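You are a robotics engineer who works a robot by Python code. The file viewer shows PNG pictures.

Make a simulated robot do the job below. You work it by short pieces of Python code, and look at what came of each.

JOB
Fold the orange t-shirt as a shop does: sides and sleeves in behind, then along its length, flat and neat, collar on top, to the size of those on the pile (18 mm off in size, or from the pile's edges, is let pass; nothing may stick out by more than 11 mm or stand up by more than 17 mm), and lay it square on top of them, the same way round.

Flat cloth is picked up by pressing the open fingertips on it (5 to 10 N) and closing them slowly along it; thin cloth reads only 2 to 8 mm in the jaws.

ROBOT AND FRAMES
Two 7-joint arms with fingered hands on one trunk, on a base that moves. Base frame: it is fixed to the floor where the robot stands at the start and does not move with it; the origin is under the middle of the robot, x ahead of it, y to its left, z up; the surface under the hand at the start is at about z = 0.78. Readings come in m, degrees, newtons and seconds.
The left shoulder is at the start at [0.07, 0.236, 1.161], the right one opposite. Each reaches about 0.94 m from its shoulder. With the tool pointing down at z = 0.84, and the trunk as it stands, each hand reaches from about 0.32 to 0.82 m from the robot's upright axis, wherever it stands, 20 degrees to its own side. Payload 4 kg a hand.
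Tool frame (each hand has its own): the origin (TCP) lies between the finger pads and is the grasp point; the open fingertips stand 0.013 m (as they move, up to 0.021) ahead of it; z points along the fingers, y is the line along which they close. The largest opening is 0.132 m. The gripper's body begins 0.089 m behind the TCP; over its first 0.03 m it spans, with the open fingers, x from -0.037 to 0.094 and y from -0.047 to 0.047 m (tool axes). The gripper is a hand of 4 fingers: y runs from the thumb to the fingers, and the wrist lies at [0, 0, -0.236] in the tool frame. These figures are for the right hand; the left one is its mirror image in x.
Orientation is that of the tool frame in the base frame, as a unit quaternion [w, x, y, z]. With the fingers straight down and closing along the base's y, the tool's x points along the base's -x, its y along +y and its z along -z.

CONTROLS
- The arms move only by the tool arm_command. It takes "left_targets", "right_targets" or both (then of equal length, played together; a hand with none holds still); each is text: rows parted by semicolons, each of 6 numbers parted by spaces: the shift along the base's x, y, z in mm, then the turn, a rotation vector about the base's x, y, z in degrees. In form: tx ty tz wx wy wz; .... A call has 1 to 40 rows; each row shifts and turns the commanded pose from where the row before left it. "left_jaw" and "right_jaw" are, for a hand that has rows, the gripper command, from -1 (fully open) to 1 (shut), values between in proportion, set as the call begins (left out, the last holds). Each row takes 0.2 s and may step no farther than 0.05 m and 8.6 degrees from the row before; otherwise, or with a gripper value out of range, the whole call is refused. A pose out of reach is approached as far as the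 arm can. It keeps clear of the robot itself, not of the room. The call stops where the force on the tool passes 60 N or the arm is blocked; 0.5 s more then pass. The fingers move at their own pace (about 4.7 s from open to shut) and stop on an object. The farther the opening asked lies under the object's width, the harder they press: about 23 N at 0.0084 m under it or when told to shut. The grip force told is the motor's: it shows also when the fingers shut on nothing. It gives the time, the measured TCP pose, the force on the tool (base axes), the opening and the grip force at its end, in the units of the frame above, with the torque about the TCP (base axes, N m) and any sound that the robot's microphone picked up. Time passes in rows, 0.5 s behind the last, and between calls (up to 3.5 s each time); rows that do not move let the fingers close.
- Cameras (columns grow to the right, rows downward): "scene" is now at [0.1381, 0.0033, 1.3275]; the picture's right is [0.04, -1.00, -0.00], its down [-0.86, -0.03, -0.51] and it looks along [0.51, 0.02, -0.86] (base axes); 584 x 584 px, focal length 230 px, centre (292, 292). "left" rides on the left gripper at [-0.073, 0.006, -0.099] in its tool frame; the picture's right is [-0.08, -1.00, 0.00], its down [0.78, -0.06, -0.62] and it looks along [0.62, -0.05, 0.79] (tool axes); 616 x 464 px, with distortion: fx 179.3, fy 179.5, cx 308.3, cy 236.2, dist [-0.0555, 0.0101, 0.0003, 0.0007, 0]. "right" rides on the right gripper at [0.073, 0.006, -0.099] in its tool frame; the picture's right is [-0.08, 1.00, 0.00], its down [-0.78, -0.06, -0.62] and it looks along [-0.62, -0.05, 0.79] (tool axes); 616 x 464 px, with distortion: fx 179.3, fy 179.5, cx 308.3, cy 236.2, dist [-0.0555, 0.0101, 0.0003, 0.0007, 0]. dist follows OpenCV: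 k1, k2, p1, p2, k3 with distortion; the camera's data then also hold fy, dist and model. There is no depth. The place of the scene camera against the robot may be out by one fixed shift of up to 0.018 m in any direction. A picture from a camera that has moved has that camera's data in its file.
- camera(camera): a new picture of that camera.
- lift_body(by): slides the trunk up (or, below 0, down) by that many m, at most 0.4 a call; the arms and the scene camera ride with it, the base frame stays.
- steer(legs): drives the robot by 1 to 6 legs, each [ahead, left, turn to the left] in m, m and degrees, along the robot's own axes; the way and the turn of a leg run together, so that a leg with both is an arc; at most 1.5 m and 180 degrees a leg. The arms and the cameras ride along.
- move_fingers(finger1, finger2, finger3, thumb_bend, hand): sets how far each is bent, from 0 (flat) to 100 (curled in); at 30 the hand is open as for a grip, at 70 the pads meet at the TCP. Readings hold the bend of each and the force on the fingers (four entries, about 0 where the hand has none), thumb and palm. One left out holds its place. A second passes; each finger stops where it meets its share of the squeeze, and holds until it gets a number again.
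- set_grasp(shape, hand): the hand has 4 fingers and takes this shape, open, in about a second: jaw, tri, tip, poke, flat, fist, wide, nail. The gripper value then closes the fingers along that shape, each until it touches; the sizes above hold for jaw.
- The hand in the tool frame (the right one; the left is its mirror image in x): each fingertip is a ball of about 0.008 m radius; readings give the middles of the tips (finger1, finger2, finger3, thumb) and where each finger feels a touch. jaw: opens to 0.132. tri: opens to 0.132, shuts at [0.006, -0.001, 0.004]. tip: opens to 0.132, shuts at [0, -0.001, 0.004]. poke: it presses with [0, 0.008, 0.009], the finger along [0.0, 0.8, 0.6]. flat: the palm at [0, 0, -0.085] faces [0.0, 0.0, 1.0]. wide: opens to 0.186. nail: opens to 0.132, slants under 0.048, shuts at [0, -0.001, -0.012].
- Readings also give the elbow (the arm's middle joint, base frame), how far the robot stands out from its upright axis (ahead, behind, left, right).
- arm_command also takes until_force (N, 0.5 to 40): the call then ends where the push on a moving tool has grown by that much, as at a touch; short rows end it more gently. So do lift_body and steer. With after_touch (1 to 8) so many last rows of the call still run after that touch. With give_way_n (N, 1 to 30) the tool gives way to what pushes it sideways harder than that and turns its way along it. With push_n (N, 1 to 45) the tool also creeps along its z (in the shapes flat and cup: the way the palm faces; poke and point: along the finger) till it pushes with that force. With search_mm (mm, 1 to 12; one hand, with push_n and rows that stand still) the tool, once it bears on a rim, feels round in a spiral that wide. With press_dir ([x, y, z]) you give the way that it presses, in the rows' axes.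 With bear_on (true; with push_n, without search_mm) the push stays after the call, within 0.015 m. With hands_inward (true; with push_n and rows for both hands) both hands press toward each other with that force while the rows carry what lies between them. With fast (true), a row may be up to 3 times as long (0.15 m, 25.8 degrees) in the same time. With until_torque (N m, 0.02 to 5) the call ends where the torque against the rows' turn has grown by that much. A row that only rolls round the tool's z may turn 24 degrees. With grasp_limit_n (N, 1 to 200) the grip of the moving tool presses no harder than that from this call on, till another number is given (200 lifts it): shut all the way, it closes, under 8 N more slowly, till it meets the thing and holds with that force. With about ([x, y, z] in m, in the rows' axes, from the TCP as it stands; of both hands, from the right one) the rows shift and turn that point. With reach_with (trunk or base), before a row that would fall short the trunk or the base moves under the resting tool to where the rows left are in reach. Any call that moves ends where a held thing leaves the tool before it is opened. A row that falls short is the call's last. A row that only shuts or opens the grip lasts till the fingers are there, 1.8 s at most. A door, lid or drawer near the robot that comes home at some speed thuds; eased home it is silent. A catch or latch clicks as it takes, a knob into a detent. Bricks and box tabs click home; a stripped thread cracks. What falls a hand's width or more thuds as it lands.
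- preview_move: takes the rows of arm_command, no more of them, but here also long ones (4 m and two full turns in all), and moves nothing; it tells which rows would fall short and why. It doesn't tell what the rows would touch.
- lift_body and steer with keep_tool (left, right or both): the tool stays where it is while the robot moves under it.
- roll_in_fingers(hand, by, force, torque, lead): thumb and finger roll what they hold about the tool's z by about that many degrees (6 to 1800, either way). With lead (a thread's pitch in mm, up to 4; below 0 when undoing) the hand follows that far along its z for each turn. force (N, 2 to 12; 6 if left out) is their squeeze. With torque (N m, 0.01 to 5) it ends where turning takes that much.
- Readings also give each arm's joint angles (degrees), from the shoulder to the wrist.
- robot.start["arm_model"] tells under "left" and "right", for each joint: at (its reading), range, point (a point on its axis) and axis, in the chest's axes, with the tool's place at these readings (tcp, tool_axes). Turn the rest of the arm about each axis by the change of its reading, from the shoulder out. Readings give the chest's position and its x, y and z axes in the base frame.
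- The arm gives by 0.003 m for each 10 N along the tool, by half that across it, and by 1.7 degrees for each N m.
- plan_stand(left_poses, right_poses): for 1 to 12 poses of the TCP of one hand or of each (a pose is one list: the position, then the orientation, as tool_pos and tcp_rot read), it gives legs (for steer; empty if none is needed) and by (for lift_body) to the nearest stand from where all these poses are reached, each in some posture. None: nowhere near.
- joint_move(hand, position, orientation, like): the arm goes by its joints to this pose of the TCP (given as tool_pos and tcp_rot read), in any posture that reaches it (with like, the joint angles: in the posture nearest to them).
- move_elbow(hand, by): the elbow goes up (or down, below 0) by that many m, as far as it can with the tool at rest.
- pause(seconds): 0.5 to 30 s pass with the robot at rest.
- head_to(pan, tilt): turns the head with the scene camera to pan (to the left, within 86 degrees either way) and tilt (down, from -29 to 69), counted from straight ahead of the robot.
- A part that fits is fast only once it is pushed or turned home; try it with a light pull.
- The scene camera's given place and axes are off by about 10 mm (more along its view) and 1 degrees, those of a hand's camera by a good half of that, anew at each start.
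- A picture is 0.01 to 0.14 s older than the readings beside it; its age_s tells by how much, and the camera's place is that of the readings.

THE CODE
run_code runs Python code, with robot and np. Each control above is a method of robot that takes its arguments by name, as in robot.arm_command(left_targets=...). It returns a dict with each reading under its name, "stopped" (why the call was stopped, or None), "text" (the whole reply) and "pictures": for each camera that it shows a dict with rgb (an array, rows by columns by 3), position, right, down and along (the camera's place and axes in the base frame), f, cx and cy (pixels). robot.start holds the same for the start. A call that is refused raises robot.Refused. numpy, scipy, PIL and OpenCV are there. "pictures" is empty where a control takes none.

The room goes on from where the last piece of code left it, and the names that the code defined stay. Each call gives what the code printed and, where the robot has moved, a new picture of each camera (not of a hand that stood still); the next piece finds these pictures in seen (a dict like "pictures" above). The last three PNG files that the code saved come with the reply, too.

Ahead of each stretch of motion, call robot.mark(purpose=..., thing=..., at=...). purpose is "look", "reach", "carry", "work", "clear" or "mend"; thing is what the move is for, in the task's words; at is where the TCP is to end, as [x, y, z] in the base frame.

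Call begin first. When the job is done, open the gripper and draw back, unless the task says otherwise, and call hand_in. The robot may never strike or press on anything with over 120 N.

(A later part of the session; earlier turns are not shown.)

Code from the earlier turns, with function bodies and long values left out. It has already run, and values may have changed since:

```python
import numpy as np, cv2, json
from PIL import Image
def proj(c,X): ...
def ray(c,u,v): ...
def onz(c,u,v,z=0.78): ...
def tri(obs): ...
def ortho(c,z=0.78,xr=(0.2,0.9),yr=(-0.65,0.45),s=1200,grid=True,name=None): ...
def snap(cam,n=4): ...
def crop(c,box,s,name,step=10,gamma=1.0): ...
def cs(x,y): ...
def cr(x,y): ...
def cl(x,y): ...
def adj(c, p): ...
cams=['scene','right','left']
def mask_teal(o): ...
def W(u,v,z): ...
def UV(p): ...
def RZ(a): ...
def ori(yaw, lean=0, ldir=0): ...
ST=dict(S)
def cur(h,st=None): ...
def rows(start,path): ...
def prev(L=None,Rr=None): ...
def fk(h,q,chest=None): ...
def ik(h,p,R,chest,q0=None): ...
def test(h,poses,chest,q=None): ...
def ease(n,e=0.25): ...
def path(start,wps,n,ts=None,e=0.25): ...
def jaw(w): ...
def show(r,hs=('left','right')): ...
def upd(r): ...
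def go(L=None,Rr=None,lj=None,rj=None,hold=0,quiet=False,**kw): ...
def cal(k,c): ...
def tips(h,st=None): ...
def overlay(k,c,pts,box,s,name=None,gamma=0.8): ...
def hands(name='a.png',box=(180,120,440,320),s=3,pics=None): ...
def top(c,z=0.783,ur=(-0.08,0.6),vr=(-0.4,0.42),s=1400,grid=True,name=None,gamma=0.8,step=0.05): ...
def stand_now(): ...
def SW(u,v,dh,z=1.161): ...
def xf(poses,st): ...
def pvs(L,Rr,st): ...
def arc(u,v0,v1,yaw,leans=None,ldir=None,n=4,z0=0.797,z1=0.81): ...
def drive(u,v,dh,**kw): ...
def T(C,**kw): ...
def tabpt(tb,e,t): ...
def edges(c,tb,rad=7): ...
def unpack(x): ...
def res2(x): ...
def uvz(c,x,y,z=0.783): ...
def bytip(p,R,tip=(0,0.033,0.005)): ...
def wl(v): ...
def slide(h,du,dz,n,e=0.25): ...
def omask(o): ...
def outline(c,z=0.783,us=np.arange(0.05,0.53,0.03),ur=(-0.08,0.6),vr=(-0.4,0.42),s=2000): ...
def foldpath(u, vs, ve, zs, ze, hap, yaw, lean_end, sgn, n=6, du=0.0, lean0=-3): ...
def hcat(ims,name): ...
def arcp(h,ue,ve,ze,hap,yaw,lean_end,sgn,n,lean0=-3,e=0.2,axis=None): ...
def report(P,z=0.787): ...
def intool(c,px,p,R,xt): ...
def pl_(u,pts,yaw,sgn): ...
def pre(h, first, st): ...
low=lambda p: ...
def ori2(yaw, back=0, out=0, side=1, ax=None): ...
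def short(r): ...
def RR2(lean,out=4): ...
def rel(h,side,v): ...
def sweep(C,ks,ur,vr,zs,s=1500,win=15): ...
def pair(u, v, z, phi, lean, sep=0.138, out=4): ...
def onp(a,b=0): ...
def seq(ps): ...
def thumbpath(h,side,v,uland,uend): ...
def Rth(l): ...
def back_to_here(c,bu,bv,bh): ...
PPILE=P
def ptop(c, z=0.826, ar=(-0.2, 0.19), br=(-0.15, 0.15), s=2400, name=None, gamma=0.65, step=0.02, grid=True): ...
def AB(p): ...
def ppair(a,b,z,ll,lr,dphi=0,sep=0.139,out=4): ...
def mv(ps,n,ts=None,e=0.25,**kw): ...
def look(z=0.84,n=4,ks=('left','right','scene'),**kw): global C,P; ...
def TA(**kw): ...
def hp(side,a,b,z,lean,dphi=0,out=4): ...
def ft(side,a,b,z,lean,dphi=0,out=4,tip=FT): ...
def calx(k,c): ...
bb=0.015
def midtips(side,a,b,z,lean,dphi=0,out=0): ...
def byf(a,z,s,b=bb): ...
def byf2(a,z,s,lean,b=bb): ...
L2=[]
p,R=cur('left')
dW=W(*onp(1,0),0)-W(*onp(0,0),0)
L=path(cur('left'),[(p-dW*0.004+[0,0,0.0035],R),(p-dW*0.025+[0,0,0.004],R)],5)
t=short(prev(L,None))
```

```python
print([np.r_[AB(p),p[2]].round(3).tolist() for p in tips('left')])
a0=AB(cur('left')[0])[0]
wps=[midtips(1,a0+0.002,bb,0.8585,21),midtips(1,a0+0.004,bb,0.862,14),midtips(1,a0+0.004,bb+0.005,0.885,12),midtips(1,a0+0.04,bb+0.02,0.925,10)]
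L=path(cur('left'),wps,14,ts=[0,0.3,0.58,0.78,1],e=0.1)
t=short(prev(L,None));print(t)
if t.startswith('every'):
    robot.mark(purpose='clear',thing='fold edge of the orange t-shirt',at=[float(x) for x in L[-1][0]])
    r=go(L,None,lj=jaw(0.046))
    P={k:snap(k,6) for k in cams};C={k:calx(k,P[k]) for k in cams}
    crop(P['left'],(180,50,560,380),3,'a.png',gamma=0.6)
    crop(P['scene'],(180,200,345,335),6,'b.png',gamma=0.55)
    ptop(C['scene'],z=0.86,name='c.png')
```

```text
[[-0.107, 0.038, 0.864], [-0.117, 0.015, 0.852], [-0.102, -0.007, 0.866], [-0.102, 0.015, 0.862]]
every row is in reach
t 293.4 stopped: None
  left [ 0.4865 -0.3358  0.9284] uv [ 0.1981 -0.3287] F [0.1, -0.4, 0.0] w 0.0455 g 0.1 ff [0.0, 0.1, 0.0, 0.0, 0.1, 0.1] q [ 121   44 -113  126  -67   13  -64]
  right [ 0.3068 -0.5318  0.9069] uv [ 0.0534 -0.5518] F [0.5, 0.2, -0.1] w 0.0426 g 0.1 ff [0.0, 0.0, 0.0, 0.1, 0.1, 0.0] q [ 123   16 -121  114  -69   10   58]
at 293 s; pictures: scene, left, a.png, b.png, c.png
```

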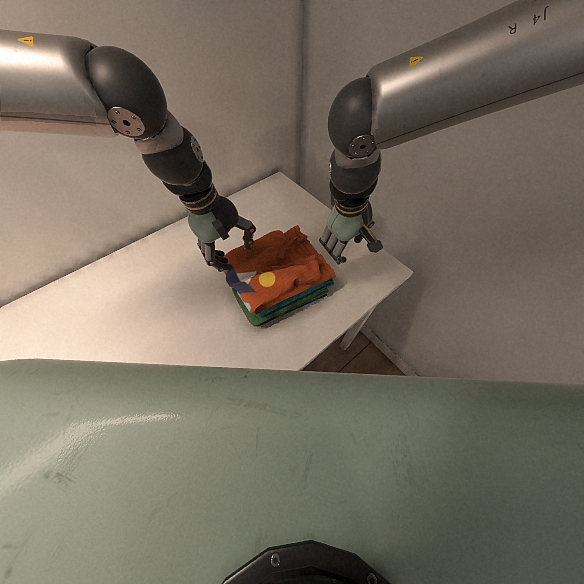

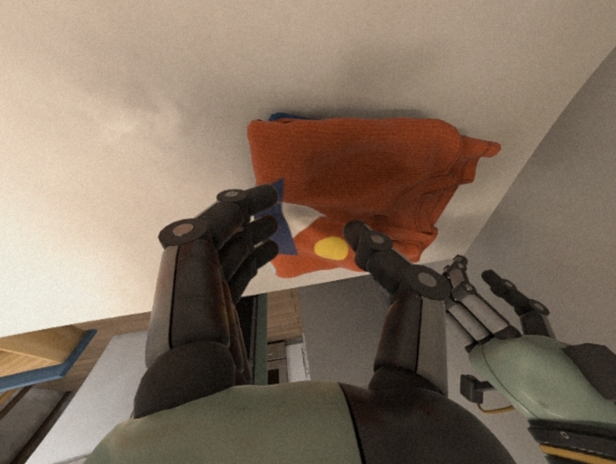

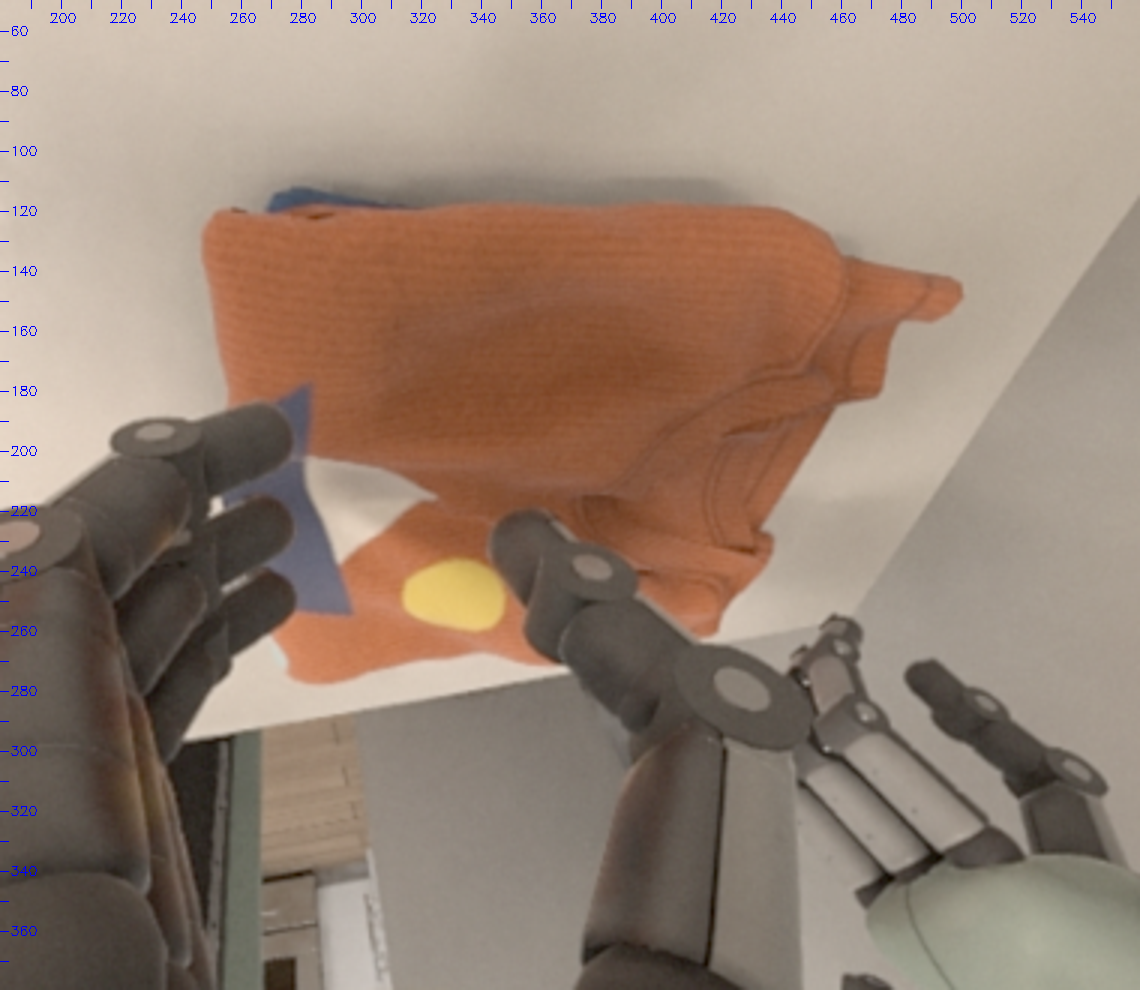

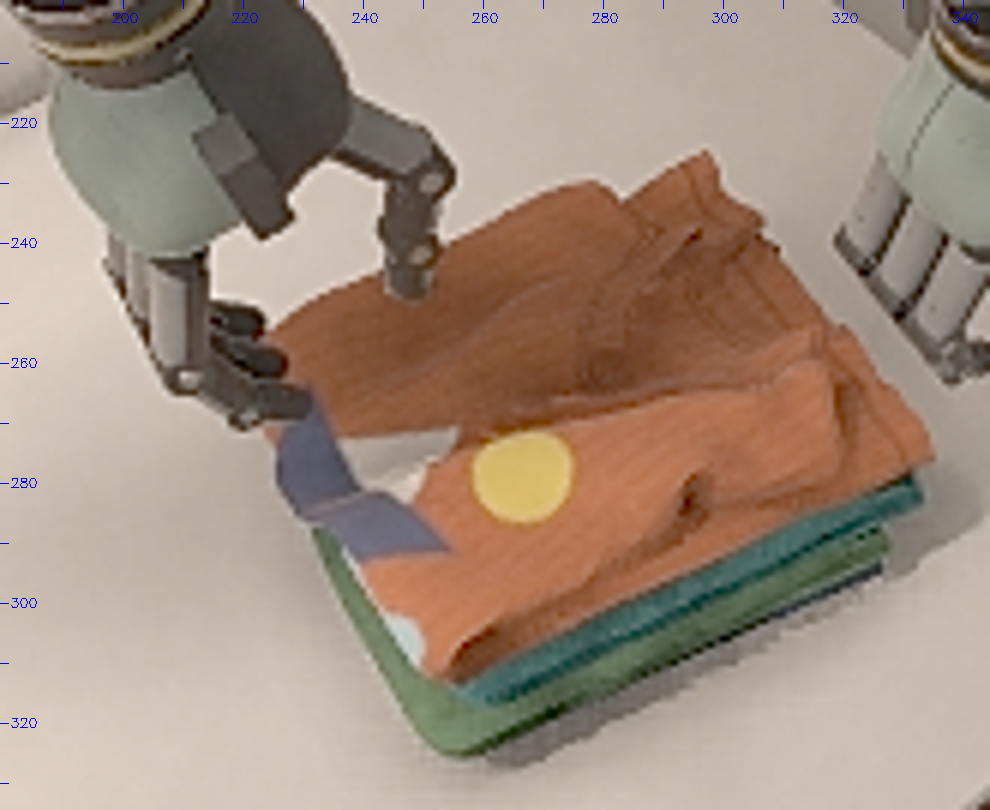

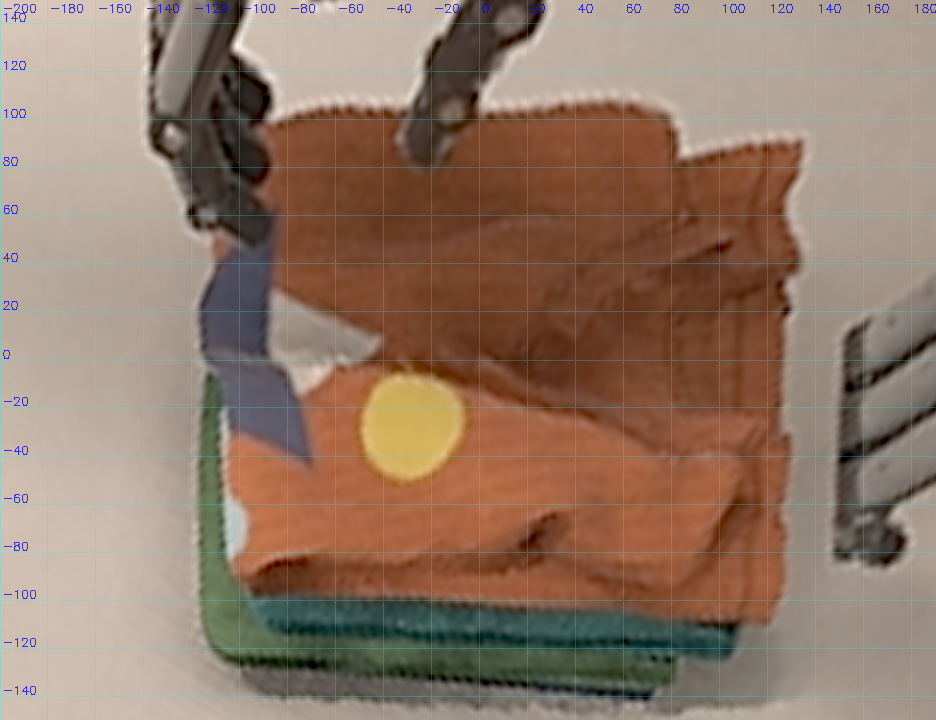

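```python
Rp=hp(-1,0,0,0,-33,0,0)[1];TTH=(0,-0.059,0.004)
def th(a,z,b=-0.004,R=Rp,tip=TTH): return bytip(W(*onp(a,b),z),R,tip)
w1=th(0.205,0.89,-0.04,hp(-1,0,0,0,-12,0,2)[1],(0,-0.043,0.004))
Rr=path(cur('right'),[w1,th(0.185,0.85,-0.008),th(0.168,0.831)],12,ts=[0,0.42,0.8,1],e=0.2)
R2=[th(0.168-0.006*k,0.831) for k in range(1,7)]
t=short(prev(None,Rr+R2+[th(0.12,0.831)]));print(t)
if t.startswith('every'):
    robot.mark(purpose='mend',thing='teal t-shirt, slid back flush with the pile',at=[float(x) for x in th(0.138,0.831)[0]])
    r=go(None,Rr,rj=jaw(0.10))
    print([np.r_[AB(p),p[2]].round(3).tolist() for p in tips('right')])
    if not r['stopped']:
        r=go(None,R2,until_force=1.5)
        print([np.r_[AB(p),p[2]].round(3).tolist() for p in tips('right')],r.get('right_touch'))
    P={k:snap(k,6) for k in cams};C={k:calx(k,P[k]) for k in cams}
    crop(P['right'],(150,100,560,380),3,'a.png',gamma=0.6)
    ptop(C['scene'],z=0.826,name='c.png')
```

```text
every row is in reach
t 296.8 stopped: None
  left [ 0.4869 -0.3356  0.9287] uv [ 0.1984 -0.3285] F [0.4, -0.4, 0.0] w 0.0455 g 0.1 ff [0.0, 0.0, 0.0, 0.1, 0.1, 0.0] q [ 121   44 -113  126  -67   13  -64]
  right [ 0.3891 -0.5101  0.8668] uv [ 0.1309 -0.5168] F [0.6, -0.5, -0.1] w 0.098 g 0.1 ff [0.0, 0.1, 0.1, 0.0, 0.0, 0.0] q [ 102   23 -116   83  -52   43   34]
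[[0.071, -0.029, 0.894], [0.072, -0.006, 0.894], [0.071, 0.018, 0.894], [0.17, -0.006, 0.831]]
t 298.7 stopped: stopped in row 5 (right hand): the force on the tool changed by as much as was asked; the commanded pose now lies on the row's line, as far along as the tool got
  left [ 0.4869 -0.3356  0.9287] uv [ 0.1984 -0.3285] F [0.2, -0.5, -0.1] w 0.0455 g 0.0 ff [0.1, 0.0, 0.0, 0.0, 0.1, 0.1] q [ 121   44 -113  126  -67   13  -64]
  right [ 0.3976 -0.4869  0.8661] uv [ 0.1355 -0.4925] F [0.6, 0.0, 0.2] w 0.099 g 0.0 ff [0.0, 0.0, 0.0, 0.0, 0.0, 0.0] q [ 102   22 -115   85  -51   41   38]
[[0.046, -0.028, 0.894], [0.047, -0.005, 0.893], [0.046, 0.019, 0.893], [0.145, -0.004, 0.832]] None
at 299 s; pictures: scene, right, a.png, c.png
```

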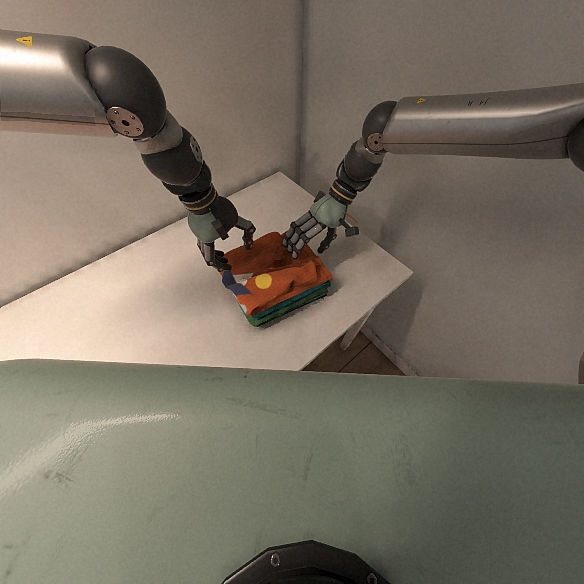

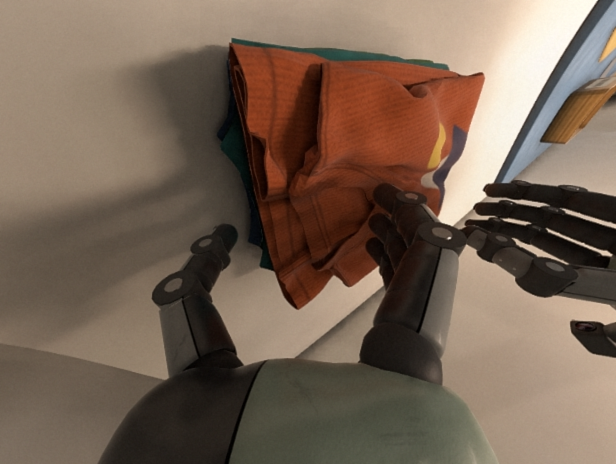

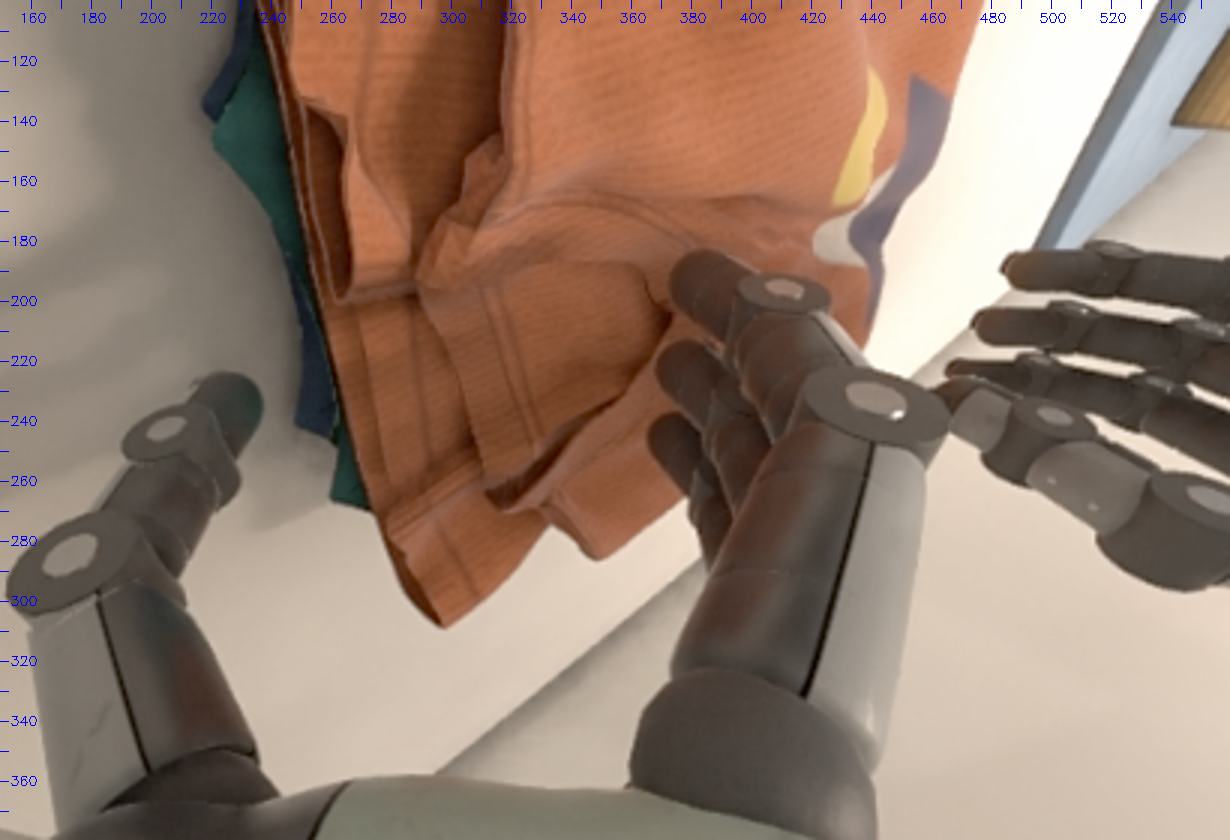

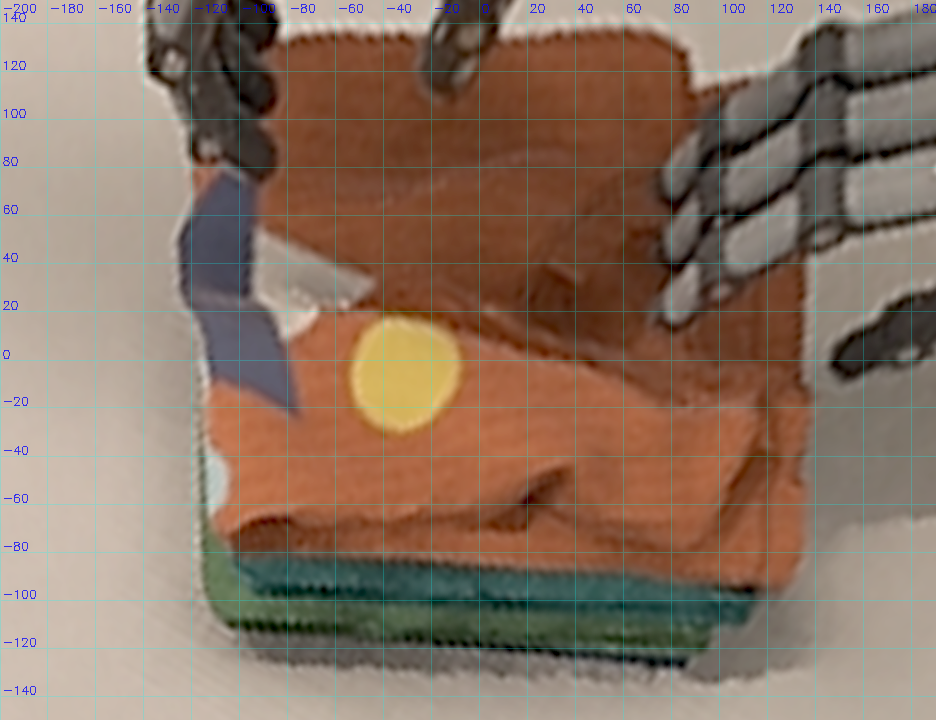

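```python
def cmpteal(Pn,name='a.png'):
    A=ptop(calx('scene',PPILE['scene']),z=0.826,ar=(-0.14,0.15),br=(-0.14,-0.06),s=5000,step=0.01,gamma=0.5)
    B=ptop(calx('scene',Pn['scene']),z=0.826,ar=(-0.14,0.15),br=(-0.14,-0.06),s=5000,step=0.01,gamma=0.5)
    Image.fromarray(np.vstack([A,B])).save(name)
cmpteal(P)
ptop(C['right'],z=0.828,name='b.png')
ptop(C['right'],z=0.86,name='c.png')
```

```text
at 299 s; pictures: a.png, b.png, c.png
```

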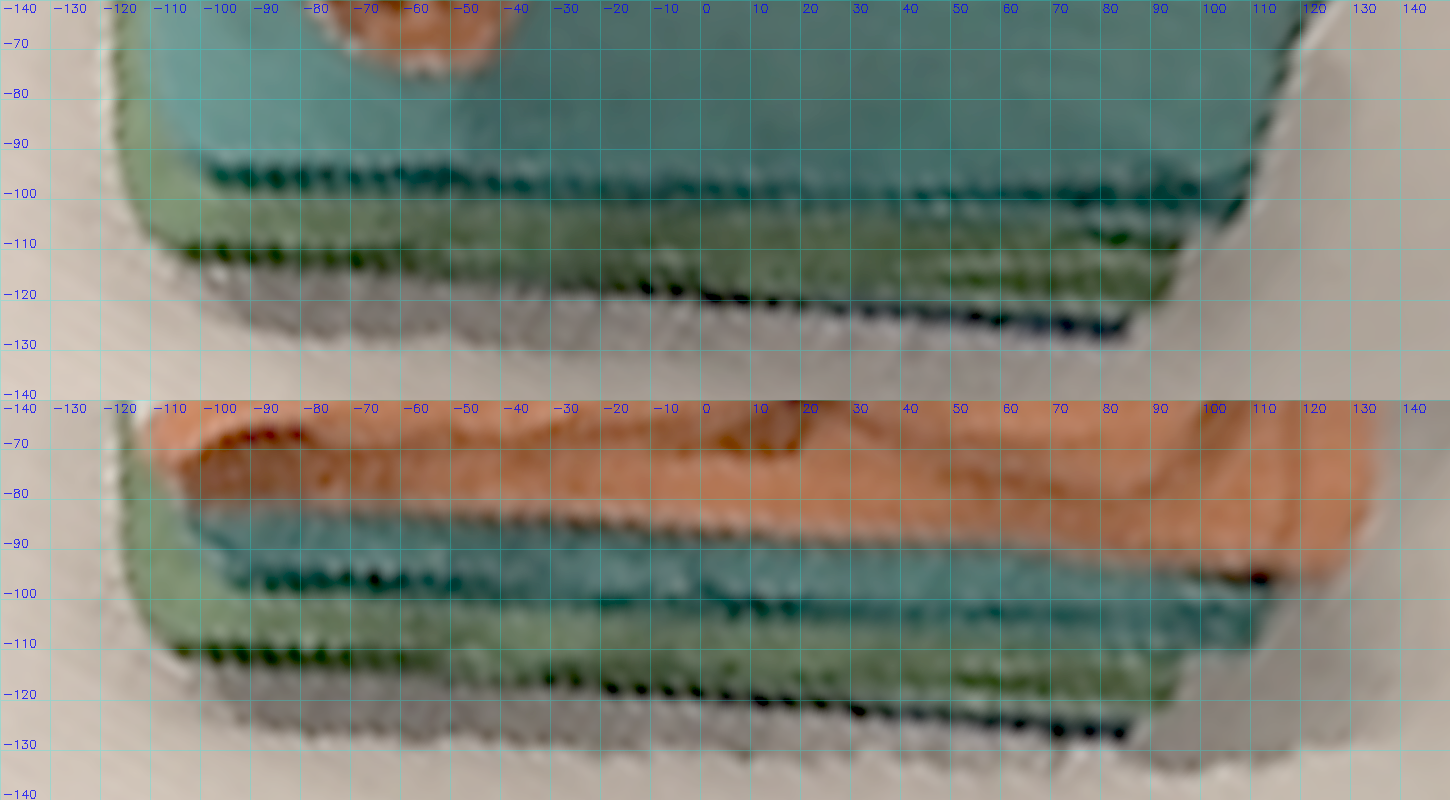

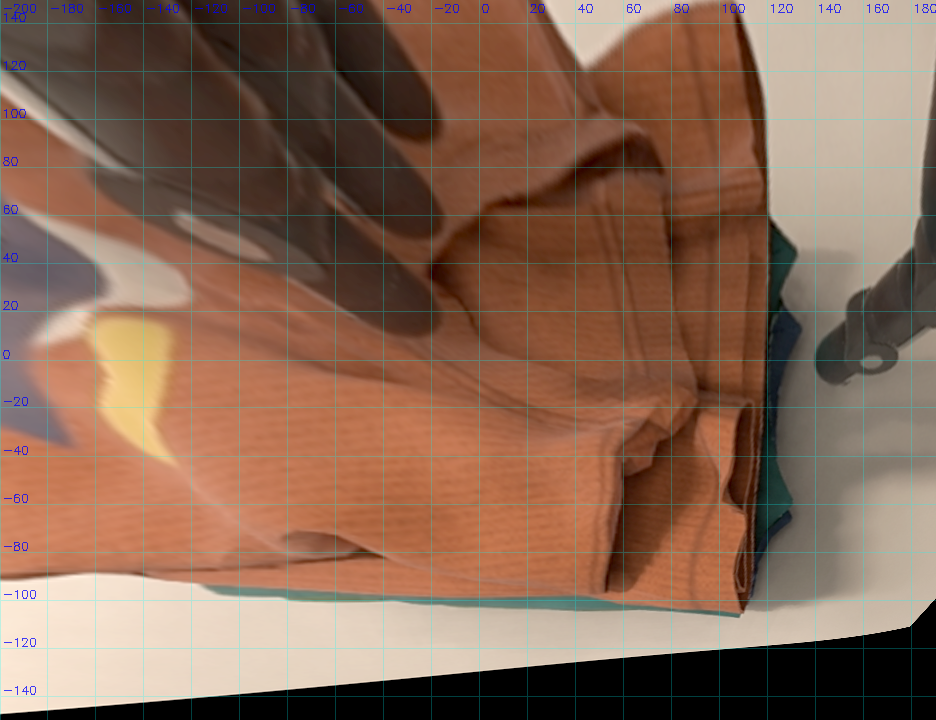

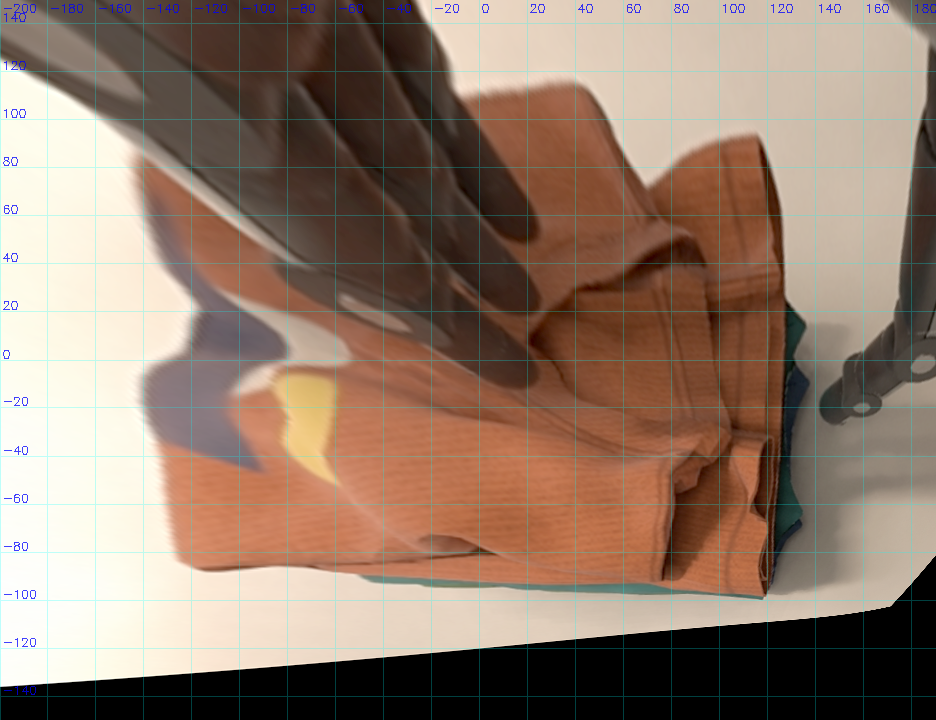

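```python
FTR=(0,0.0575,0.0055);FTL=(0,0.031,0.0055)
def fl(a,b,z,lean=18,out=3): return ft(1,a,b,z,lean,0,out,FTL)
def fr(a,b,z,lean=12,out=3): return ft(-1,a,b,z,lean,0,out,FTR)
ts=[0,0.2,0.55,0.8,1]
Rr=path(cur('right'),[fr(0.062,-0.012,0.915,-28,0),fr(0.045,-0.06,0.915,-3),fr(0.04,-0.072,0.893,10),fr(0.04,-0.072,0.868)],14,ts=ts,e=0.15)
L=path(cur('left'),[fl(-0.075,0.05,0.922,12),fl(0.0,0.07,0.912,16),fl(0.028,0.07,0.893),fl(0.03,0.07,0.868)],14,ts=ts,e=0.15)
t=short(prev(L,Rr));print(t)
if t.startswith('every'):
    robot.mark(purpose='work',thing='smooth the top layer of the orange t-shirt up to the collar line',at=[float(x) for x in fr(0.065,-0.074,0.864)[0]])
    r=go(L,Rr)
    for h in ('left','right'): print(h,[np.r_[AB(p),p[2]].round(3).tolist() for p in tips(h)])
    P={k:snap(k,6) for k in cams};C={k:calx(k,P[k]) for k in cams}
    ptop(C['left'],z=0.86,name='a.png');ptop(C['right'],z=0.86,name='b.png');ptop(C['scene'],z=0.86,name='c.png')
```

```text
every row is in reach
t 302.0 stopped: None
  left [ 0.482  -0.4716  0.8827] uv [ 0.2162 -0.4634] F [0.5, -0.3, 0.4] w 0.0455 g 0.0 ff [0.0, 0.0, 0.1, 0.1, 0.1, 0.0] q [ 108   31 -113  103  -55   10  -71]
  right [ 0.3326 -0.4635  0.8854] uv [ 0.0675 -0.4802] F [0.5, -0.2, 0.0] w 0.0997 g 0.0 ff [0.1, 0.0, 0.1, 0.1, 0.0, 0.1] q [ 118    8 -116  113  -69   10   67]
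left [[0.031, 0.094, 0.868], [0.029, 0.071, 0.868], [0.03, 0.048, 0.87], [0.089, 0.072, 0.889]]
right [[0.039, -0.096, 0.867], [0.04, -0.073, 0.869], [0.039, -0.05, 0.87], [0.154, -0.073, 0.894]]
at 302 s; pictures: scene, right, left, a.png, b.png, c.png
```

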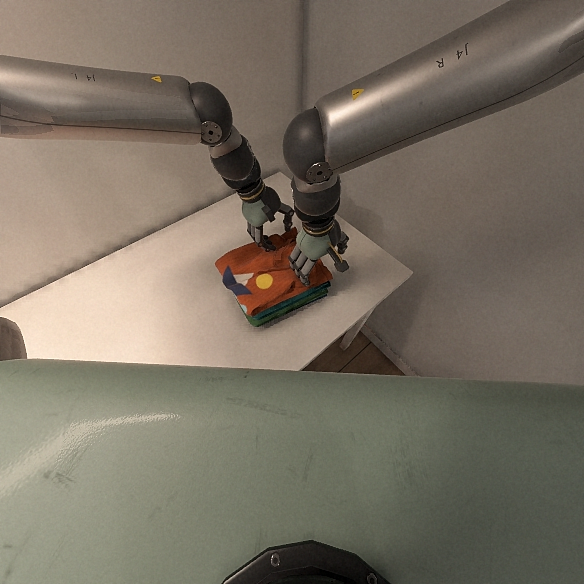

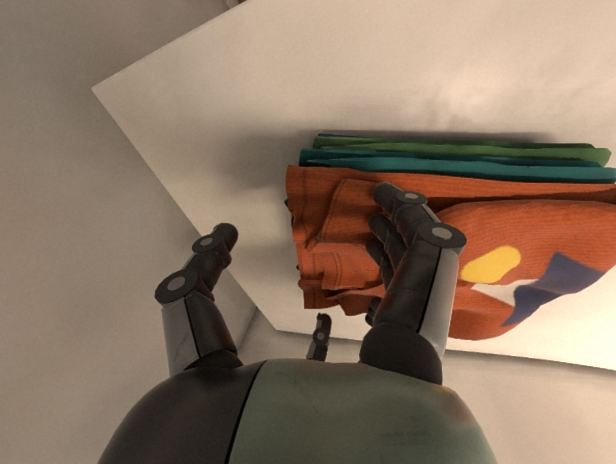

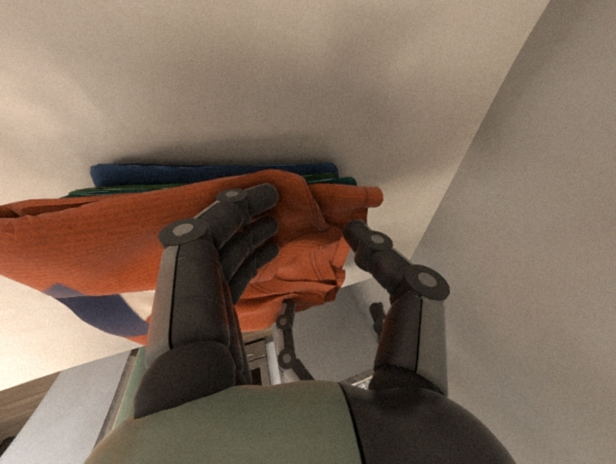

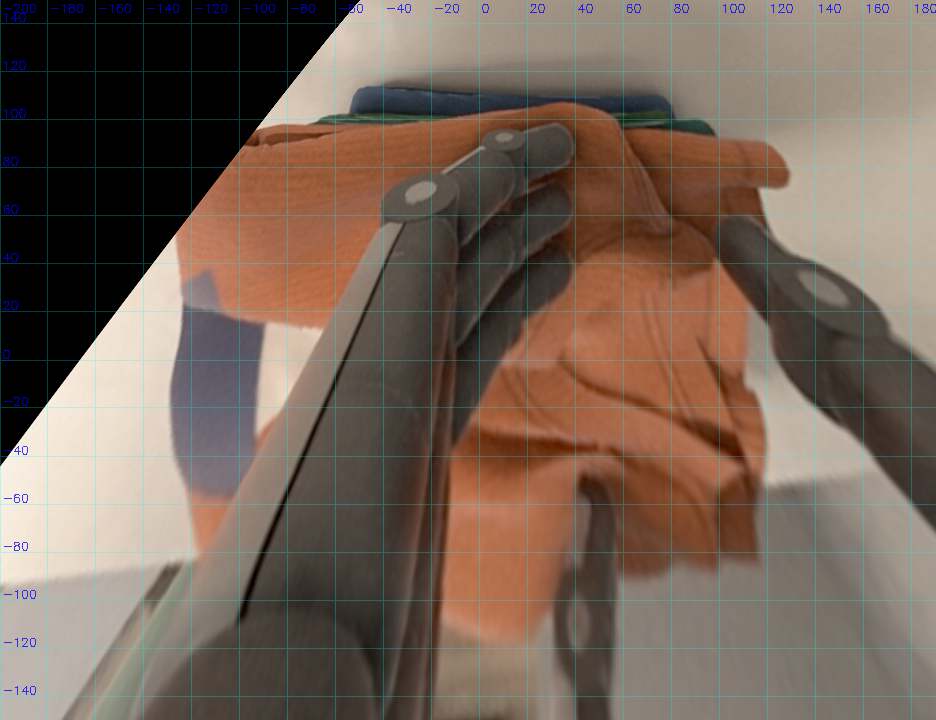

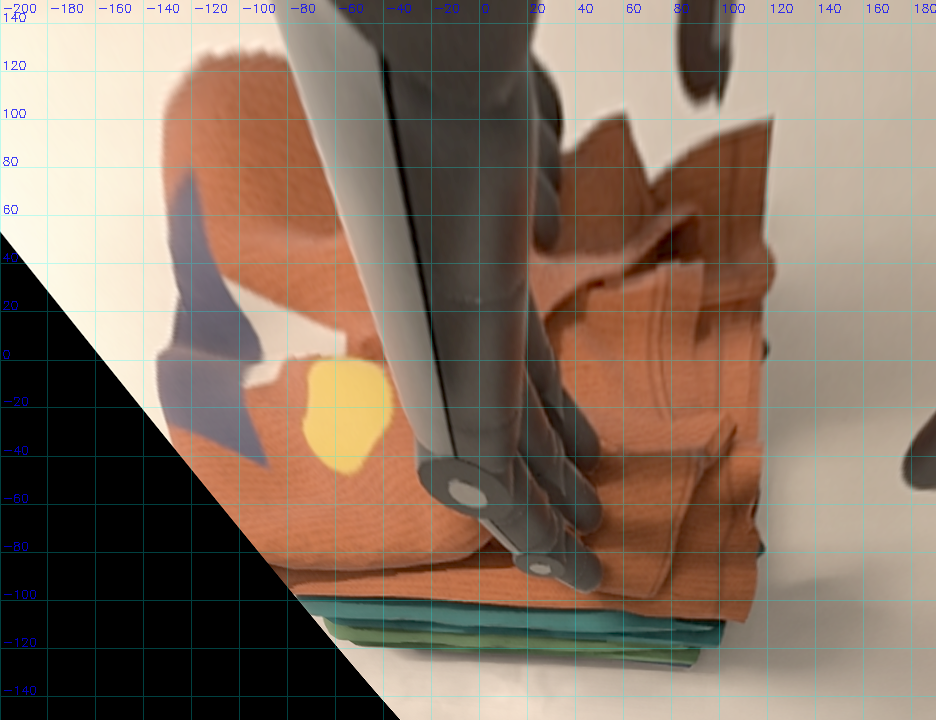

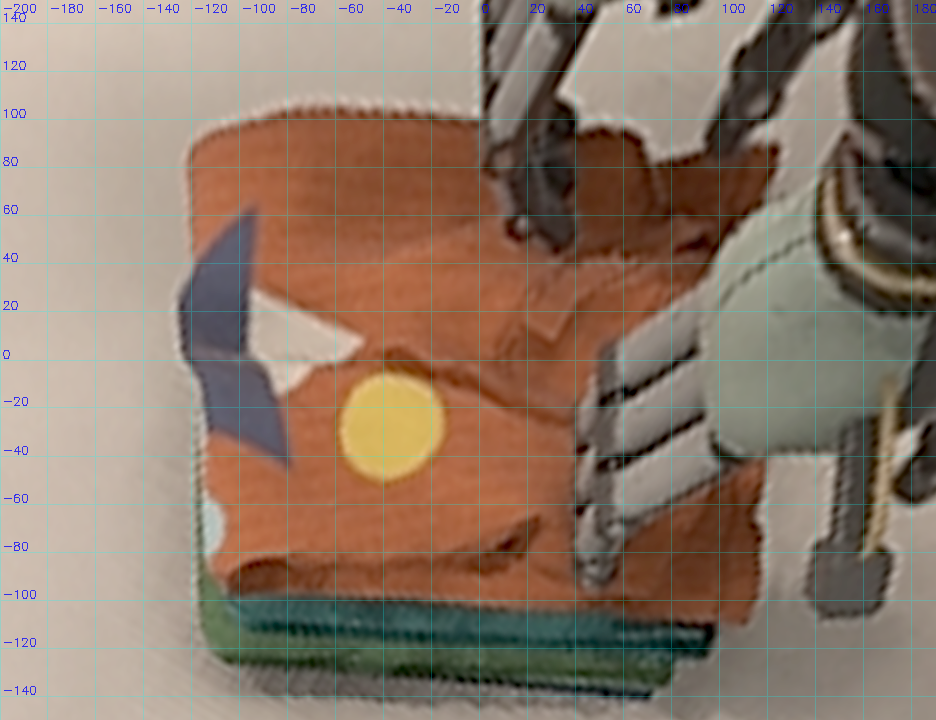

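```python
ts=[0,0.3,1]
L=path(cur('left'),[fl(0.031,0.07,0.8615),fl(0.060,0.069,0.861)],8,ts=ts)
Rr=path(cur('right'),[fr(0.041,-0.072,0.860),fr(0.062,-0.074,0.8595)],8,ts=ts)
t=short(prev(L,Rr));print(t)
if t.startswith('every'):
    r=go(L,Rr)
    for h in ('left','right'): print(h,[np.r_[AB(p),p[2]].round(3).tolist() for p in tips(h)])
    P={k:snap(k,6) for k in cams};C={k:calx(k,P[k]) for k in cams}
    ptop(C['left'],z=0.86,name='a.png');ptop(C['right'],z=0.86,name='b.png');ptop(C['scene'],z=0.86,name='c.png')
```

```text
every row is in reach
t 304.0 stopped: None
  left [ 0.4706 -0.4991  0.8759] uv [ 0.2095 -0.4924] F [0.5, 0.0, 0.3] w 0.0459 g 0.0 ff [0.1, 0.1, 0.0, 0.0, 0.1, 0.0] q [ 107   26 -112   98  -55   10  -71]
  right [ 0.3244 -0.4844  0.877 ] uv [ 0.0629 -0.5022] F [1.0, 0.5, 1.2] w 0.1013 g 0.0 ff [0.0, 0.1, 0.0, 0.0, 0.0, 0.0] q [ 118   11 -118  113  -69    9   64]
left [[0.059, 0.091, 0.861], [0.059, 0.068, 0.861], [0.06, 0.045, 0.863], [0.119, 0.069, 0.882]]
right [[0.061, -0.097, 0.859], [0.06, -0.074, 0.859], [0.062, -0.051, 0.861], [0.177, -0.075, 0.885]]
at 304 s; pictures: scene, right, left, a.png, b.png, c.png
```

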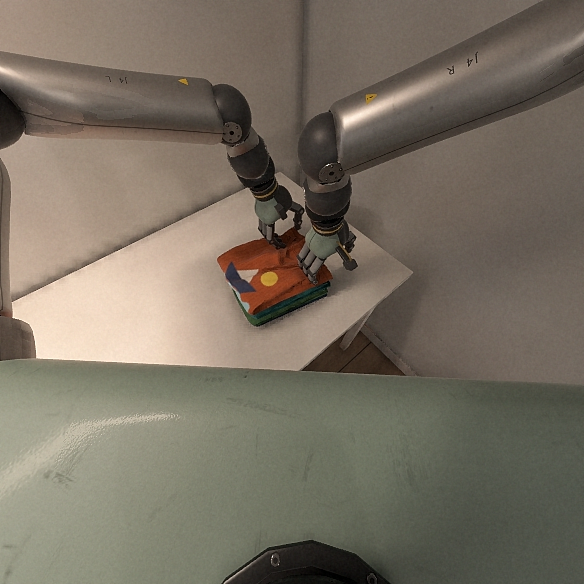

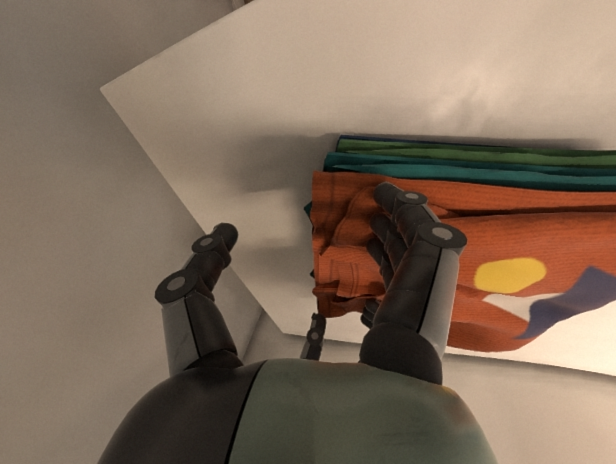

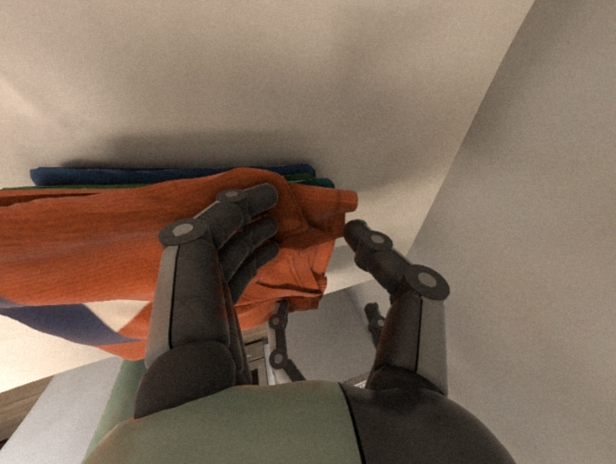

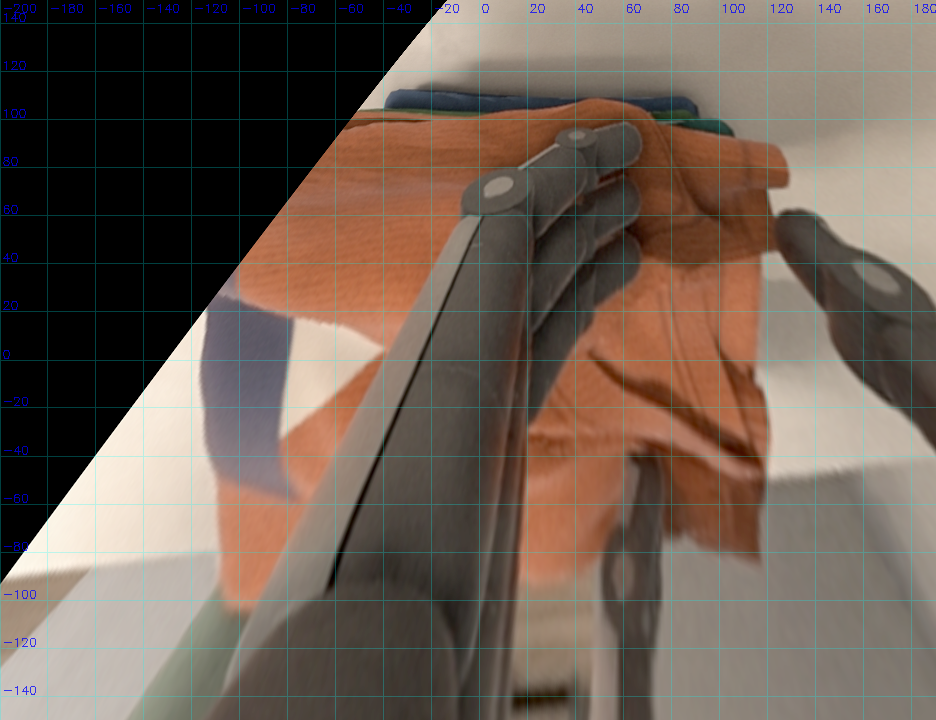

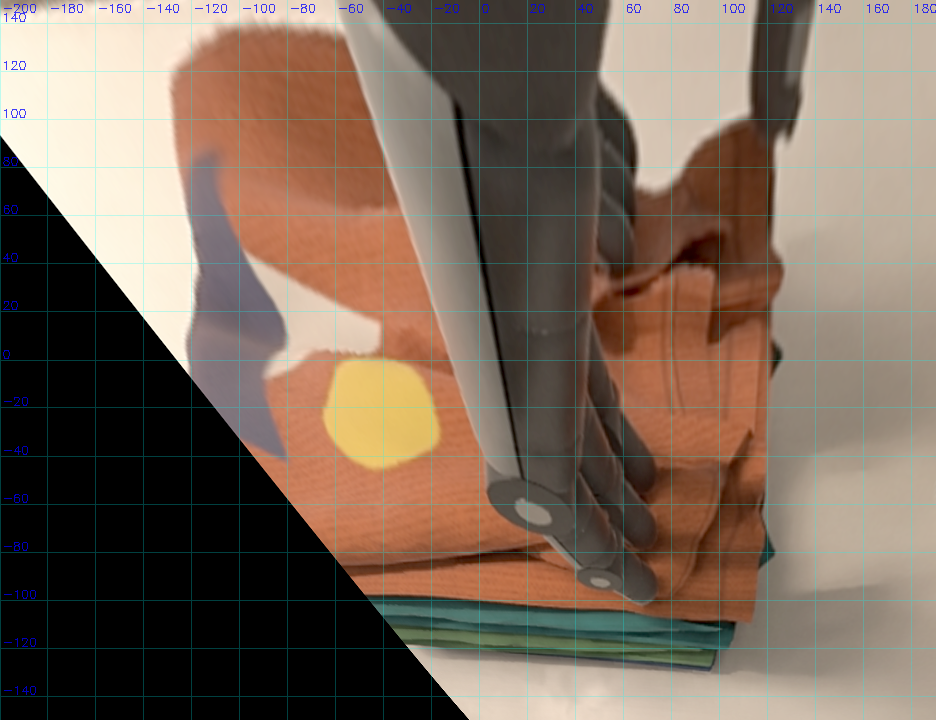

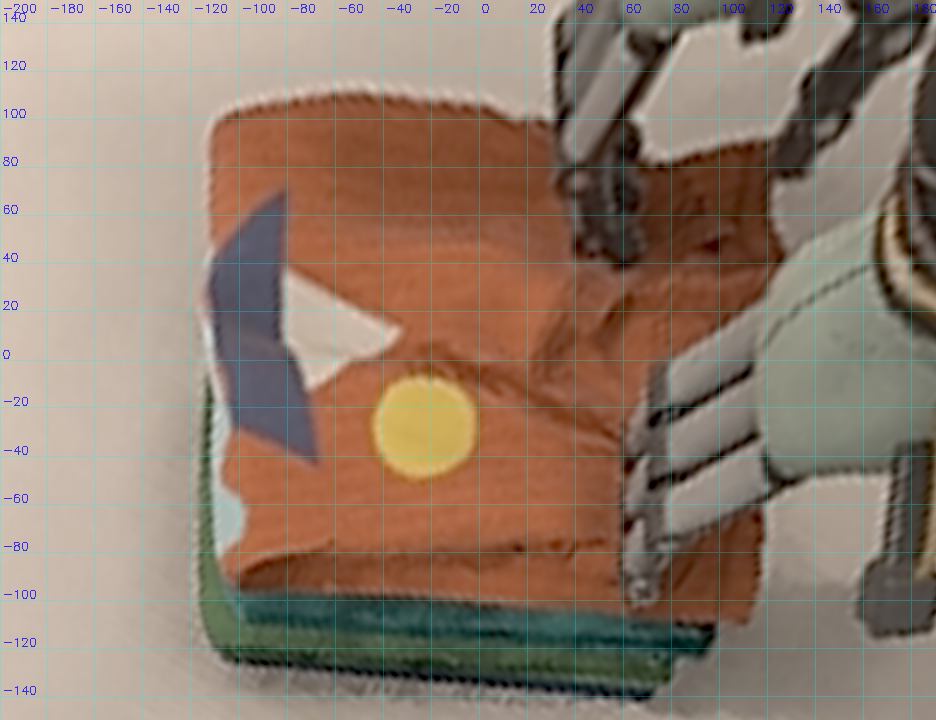

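```python
ts=[0,0.25,1]
L=path(cur('left'),[fl(0.061,0.069,0.856),fl(0.082,0.067,0.8555)],7,ts=ts)
Rr=path(cur('right'),[fr(0.063,-0.076,0.8585,12,1.5),fr(0.076,-0.084,0.858,12,0)],7,ts=ts)
t=short(prev(L,Rr));print(t)
if t.startswith('every'):
    r=go(L,Rr)
    for h in ('left','right'): print(h,[np.r_[AB(p),p[2]].round(3).tolist() for p in tips(h)])
    P={k:snap(k,6) for k in cams};C={k:calx(k,P[k]) for k in cams}
    ptop(C['left'],z=0.855,name='a.png');ptop(C['right'],z=0.855,name='b.png');ptop(C['scene'],z=0.86,name='c.png')
```

```text
every row is in reach
t 306.1 stopped: None
  left [ 0.4633 -0.5198  0.8711] uv [ 0.2057 -0.514 ] F [1.3, 2.0, 3.4] w 0.0455 g 0.0 ff [0.0, 0.0, 0.0, 0.1, 0.0, 0.0] q [ 106   22 -112   94  -55   11  -71]
  right [ 0.3115 -0.4944  0.8755] uv [ 0.0518 -0.5142] F [1.1, 0.5, 0.8] w 0.1007 g 0.1 ff [0.0, 0.0, 0.0, 0.0, 0.1, 0.0] q [ 118   11 -120  112  -69   11   62]
left [[0.08, 0.091, 0.855], [0.081, 0.068, 0.857], [0.083, 0.045, 0.859], [0.141, 0.068, 0.877]]
right [[0.075, -0.107, 0.858], [0.074, -0.083, 0.858], [0.075, -0.061, 0.859], [0.19, -0.084, 0.884]]
at 308 s; pictures: scene, right, left, a.png, b.png, c.png
```

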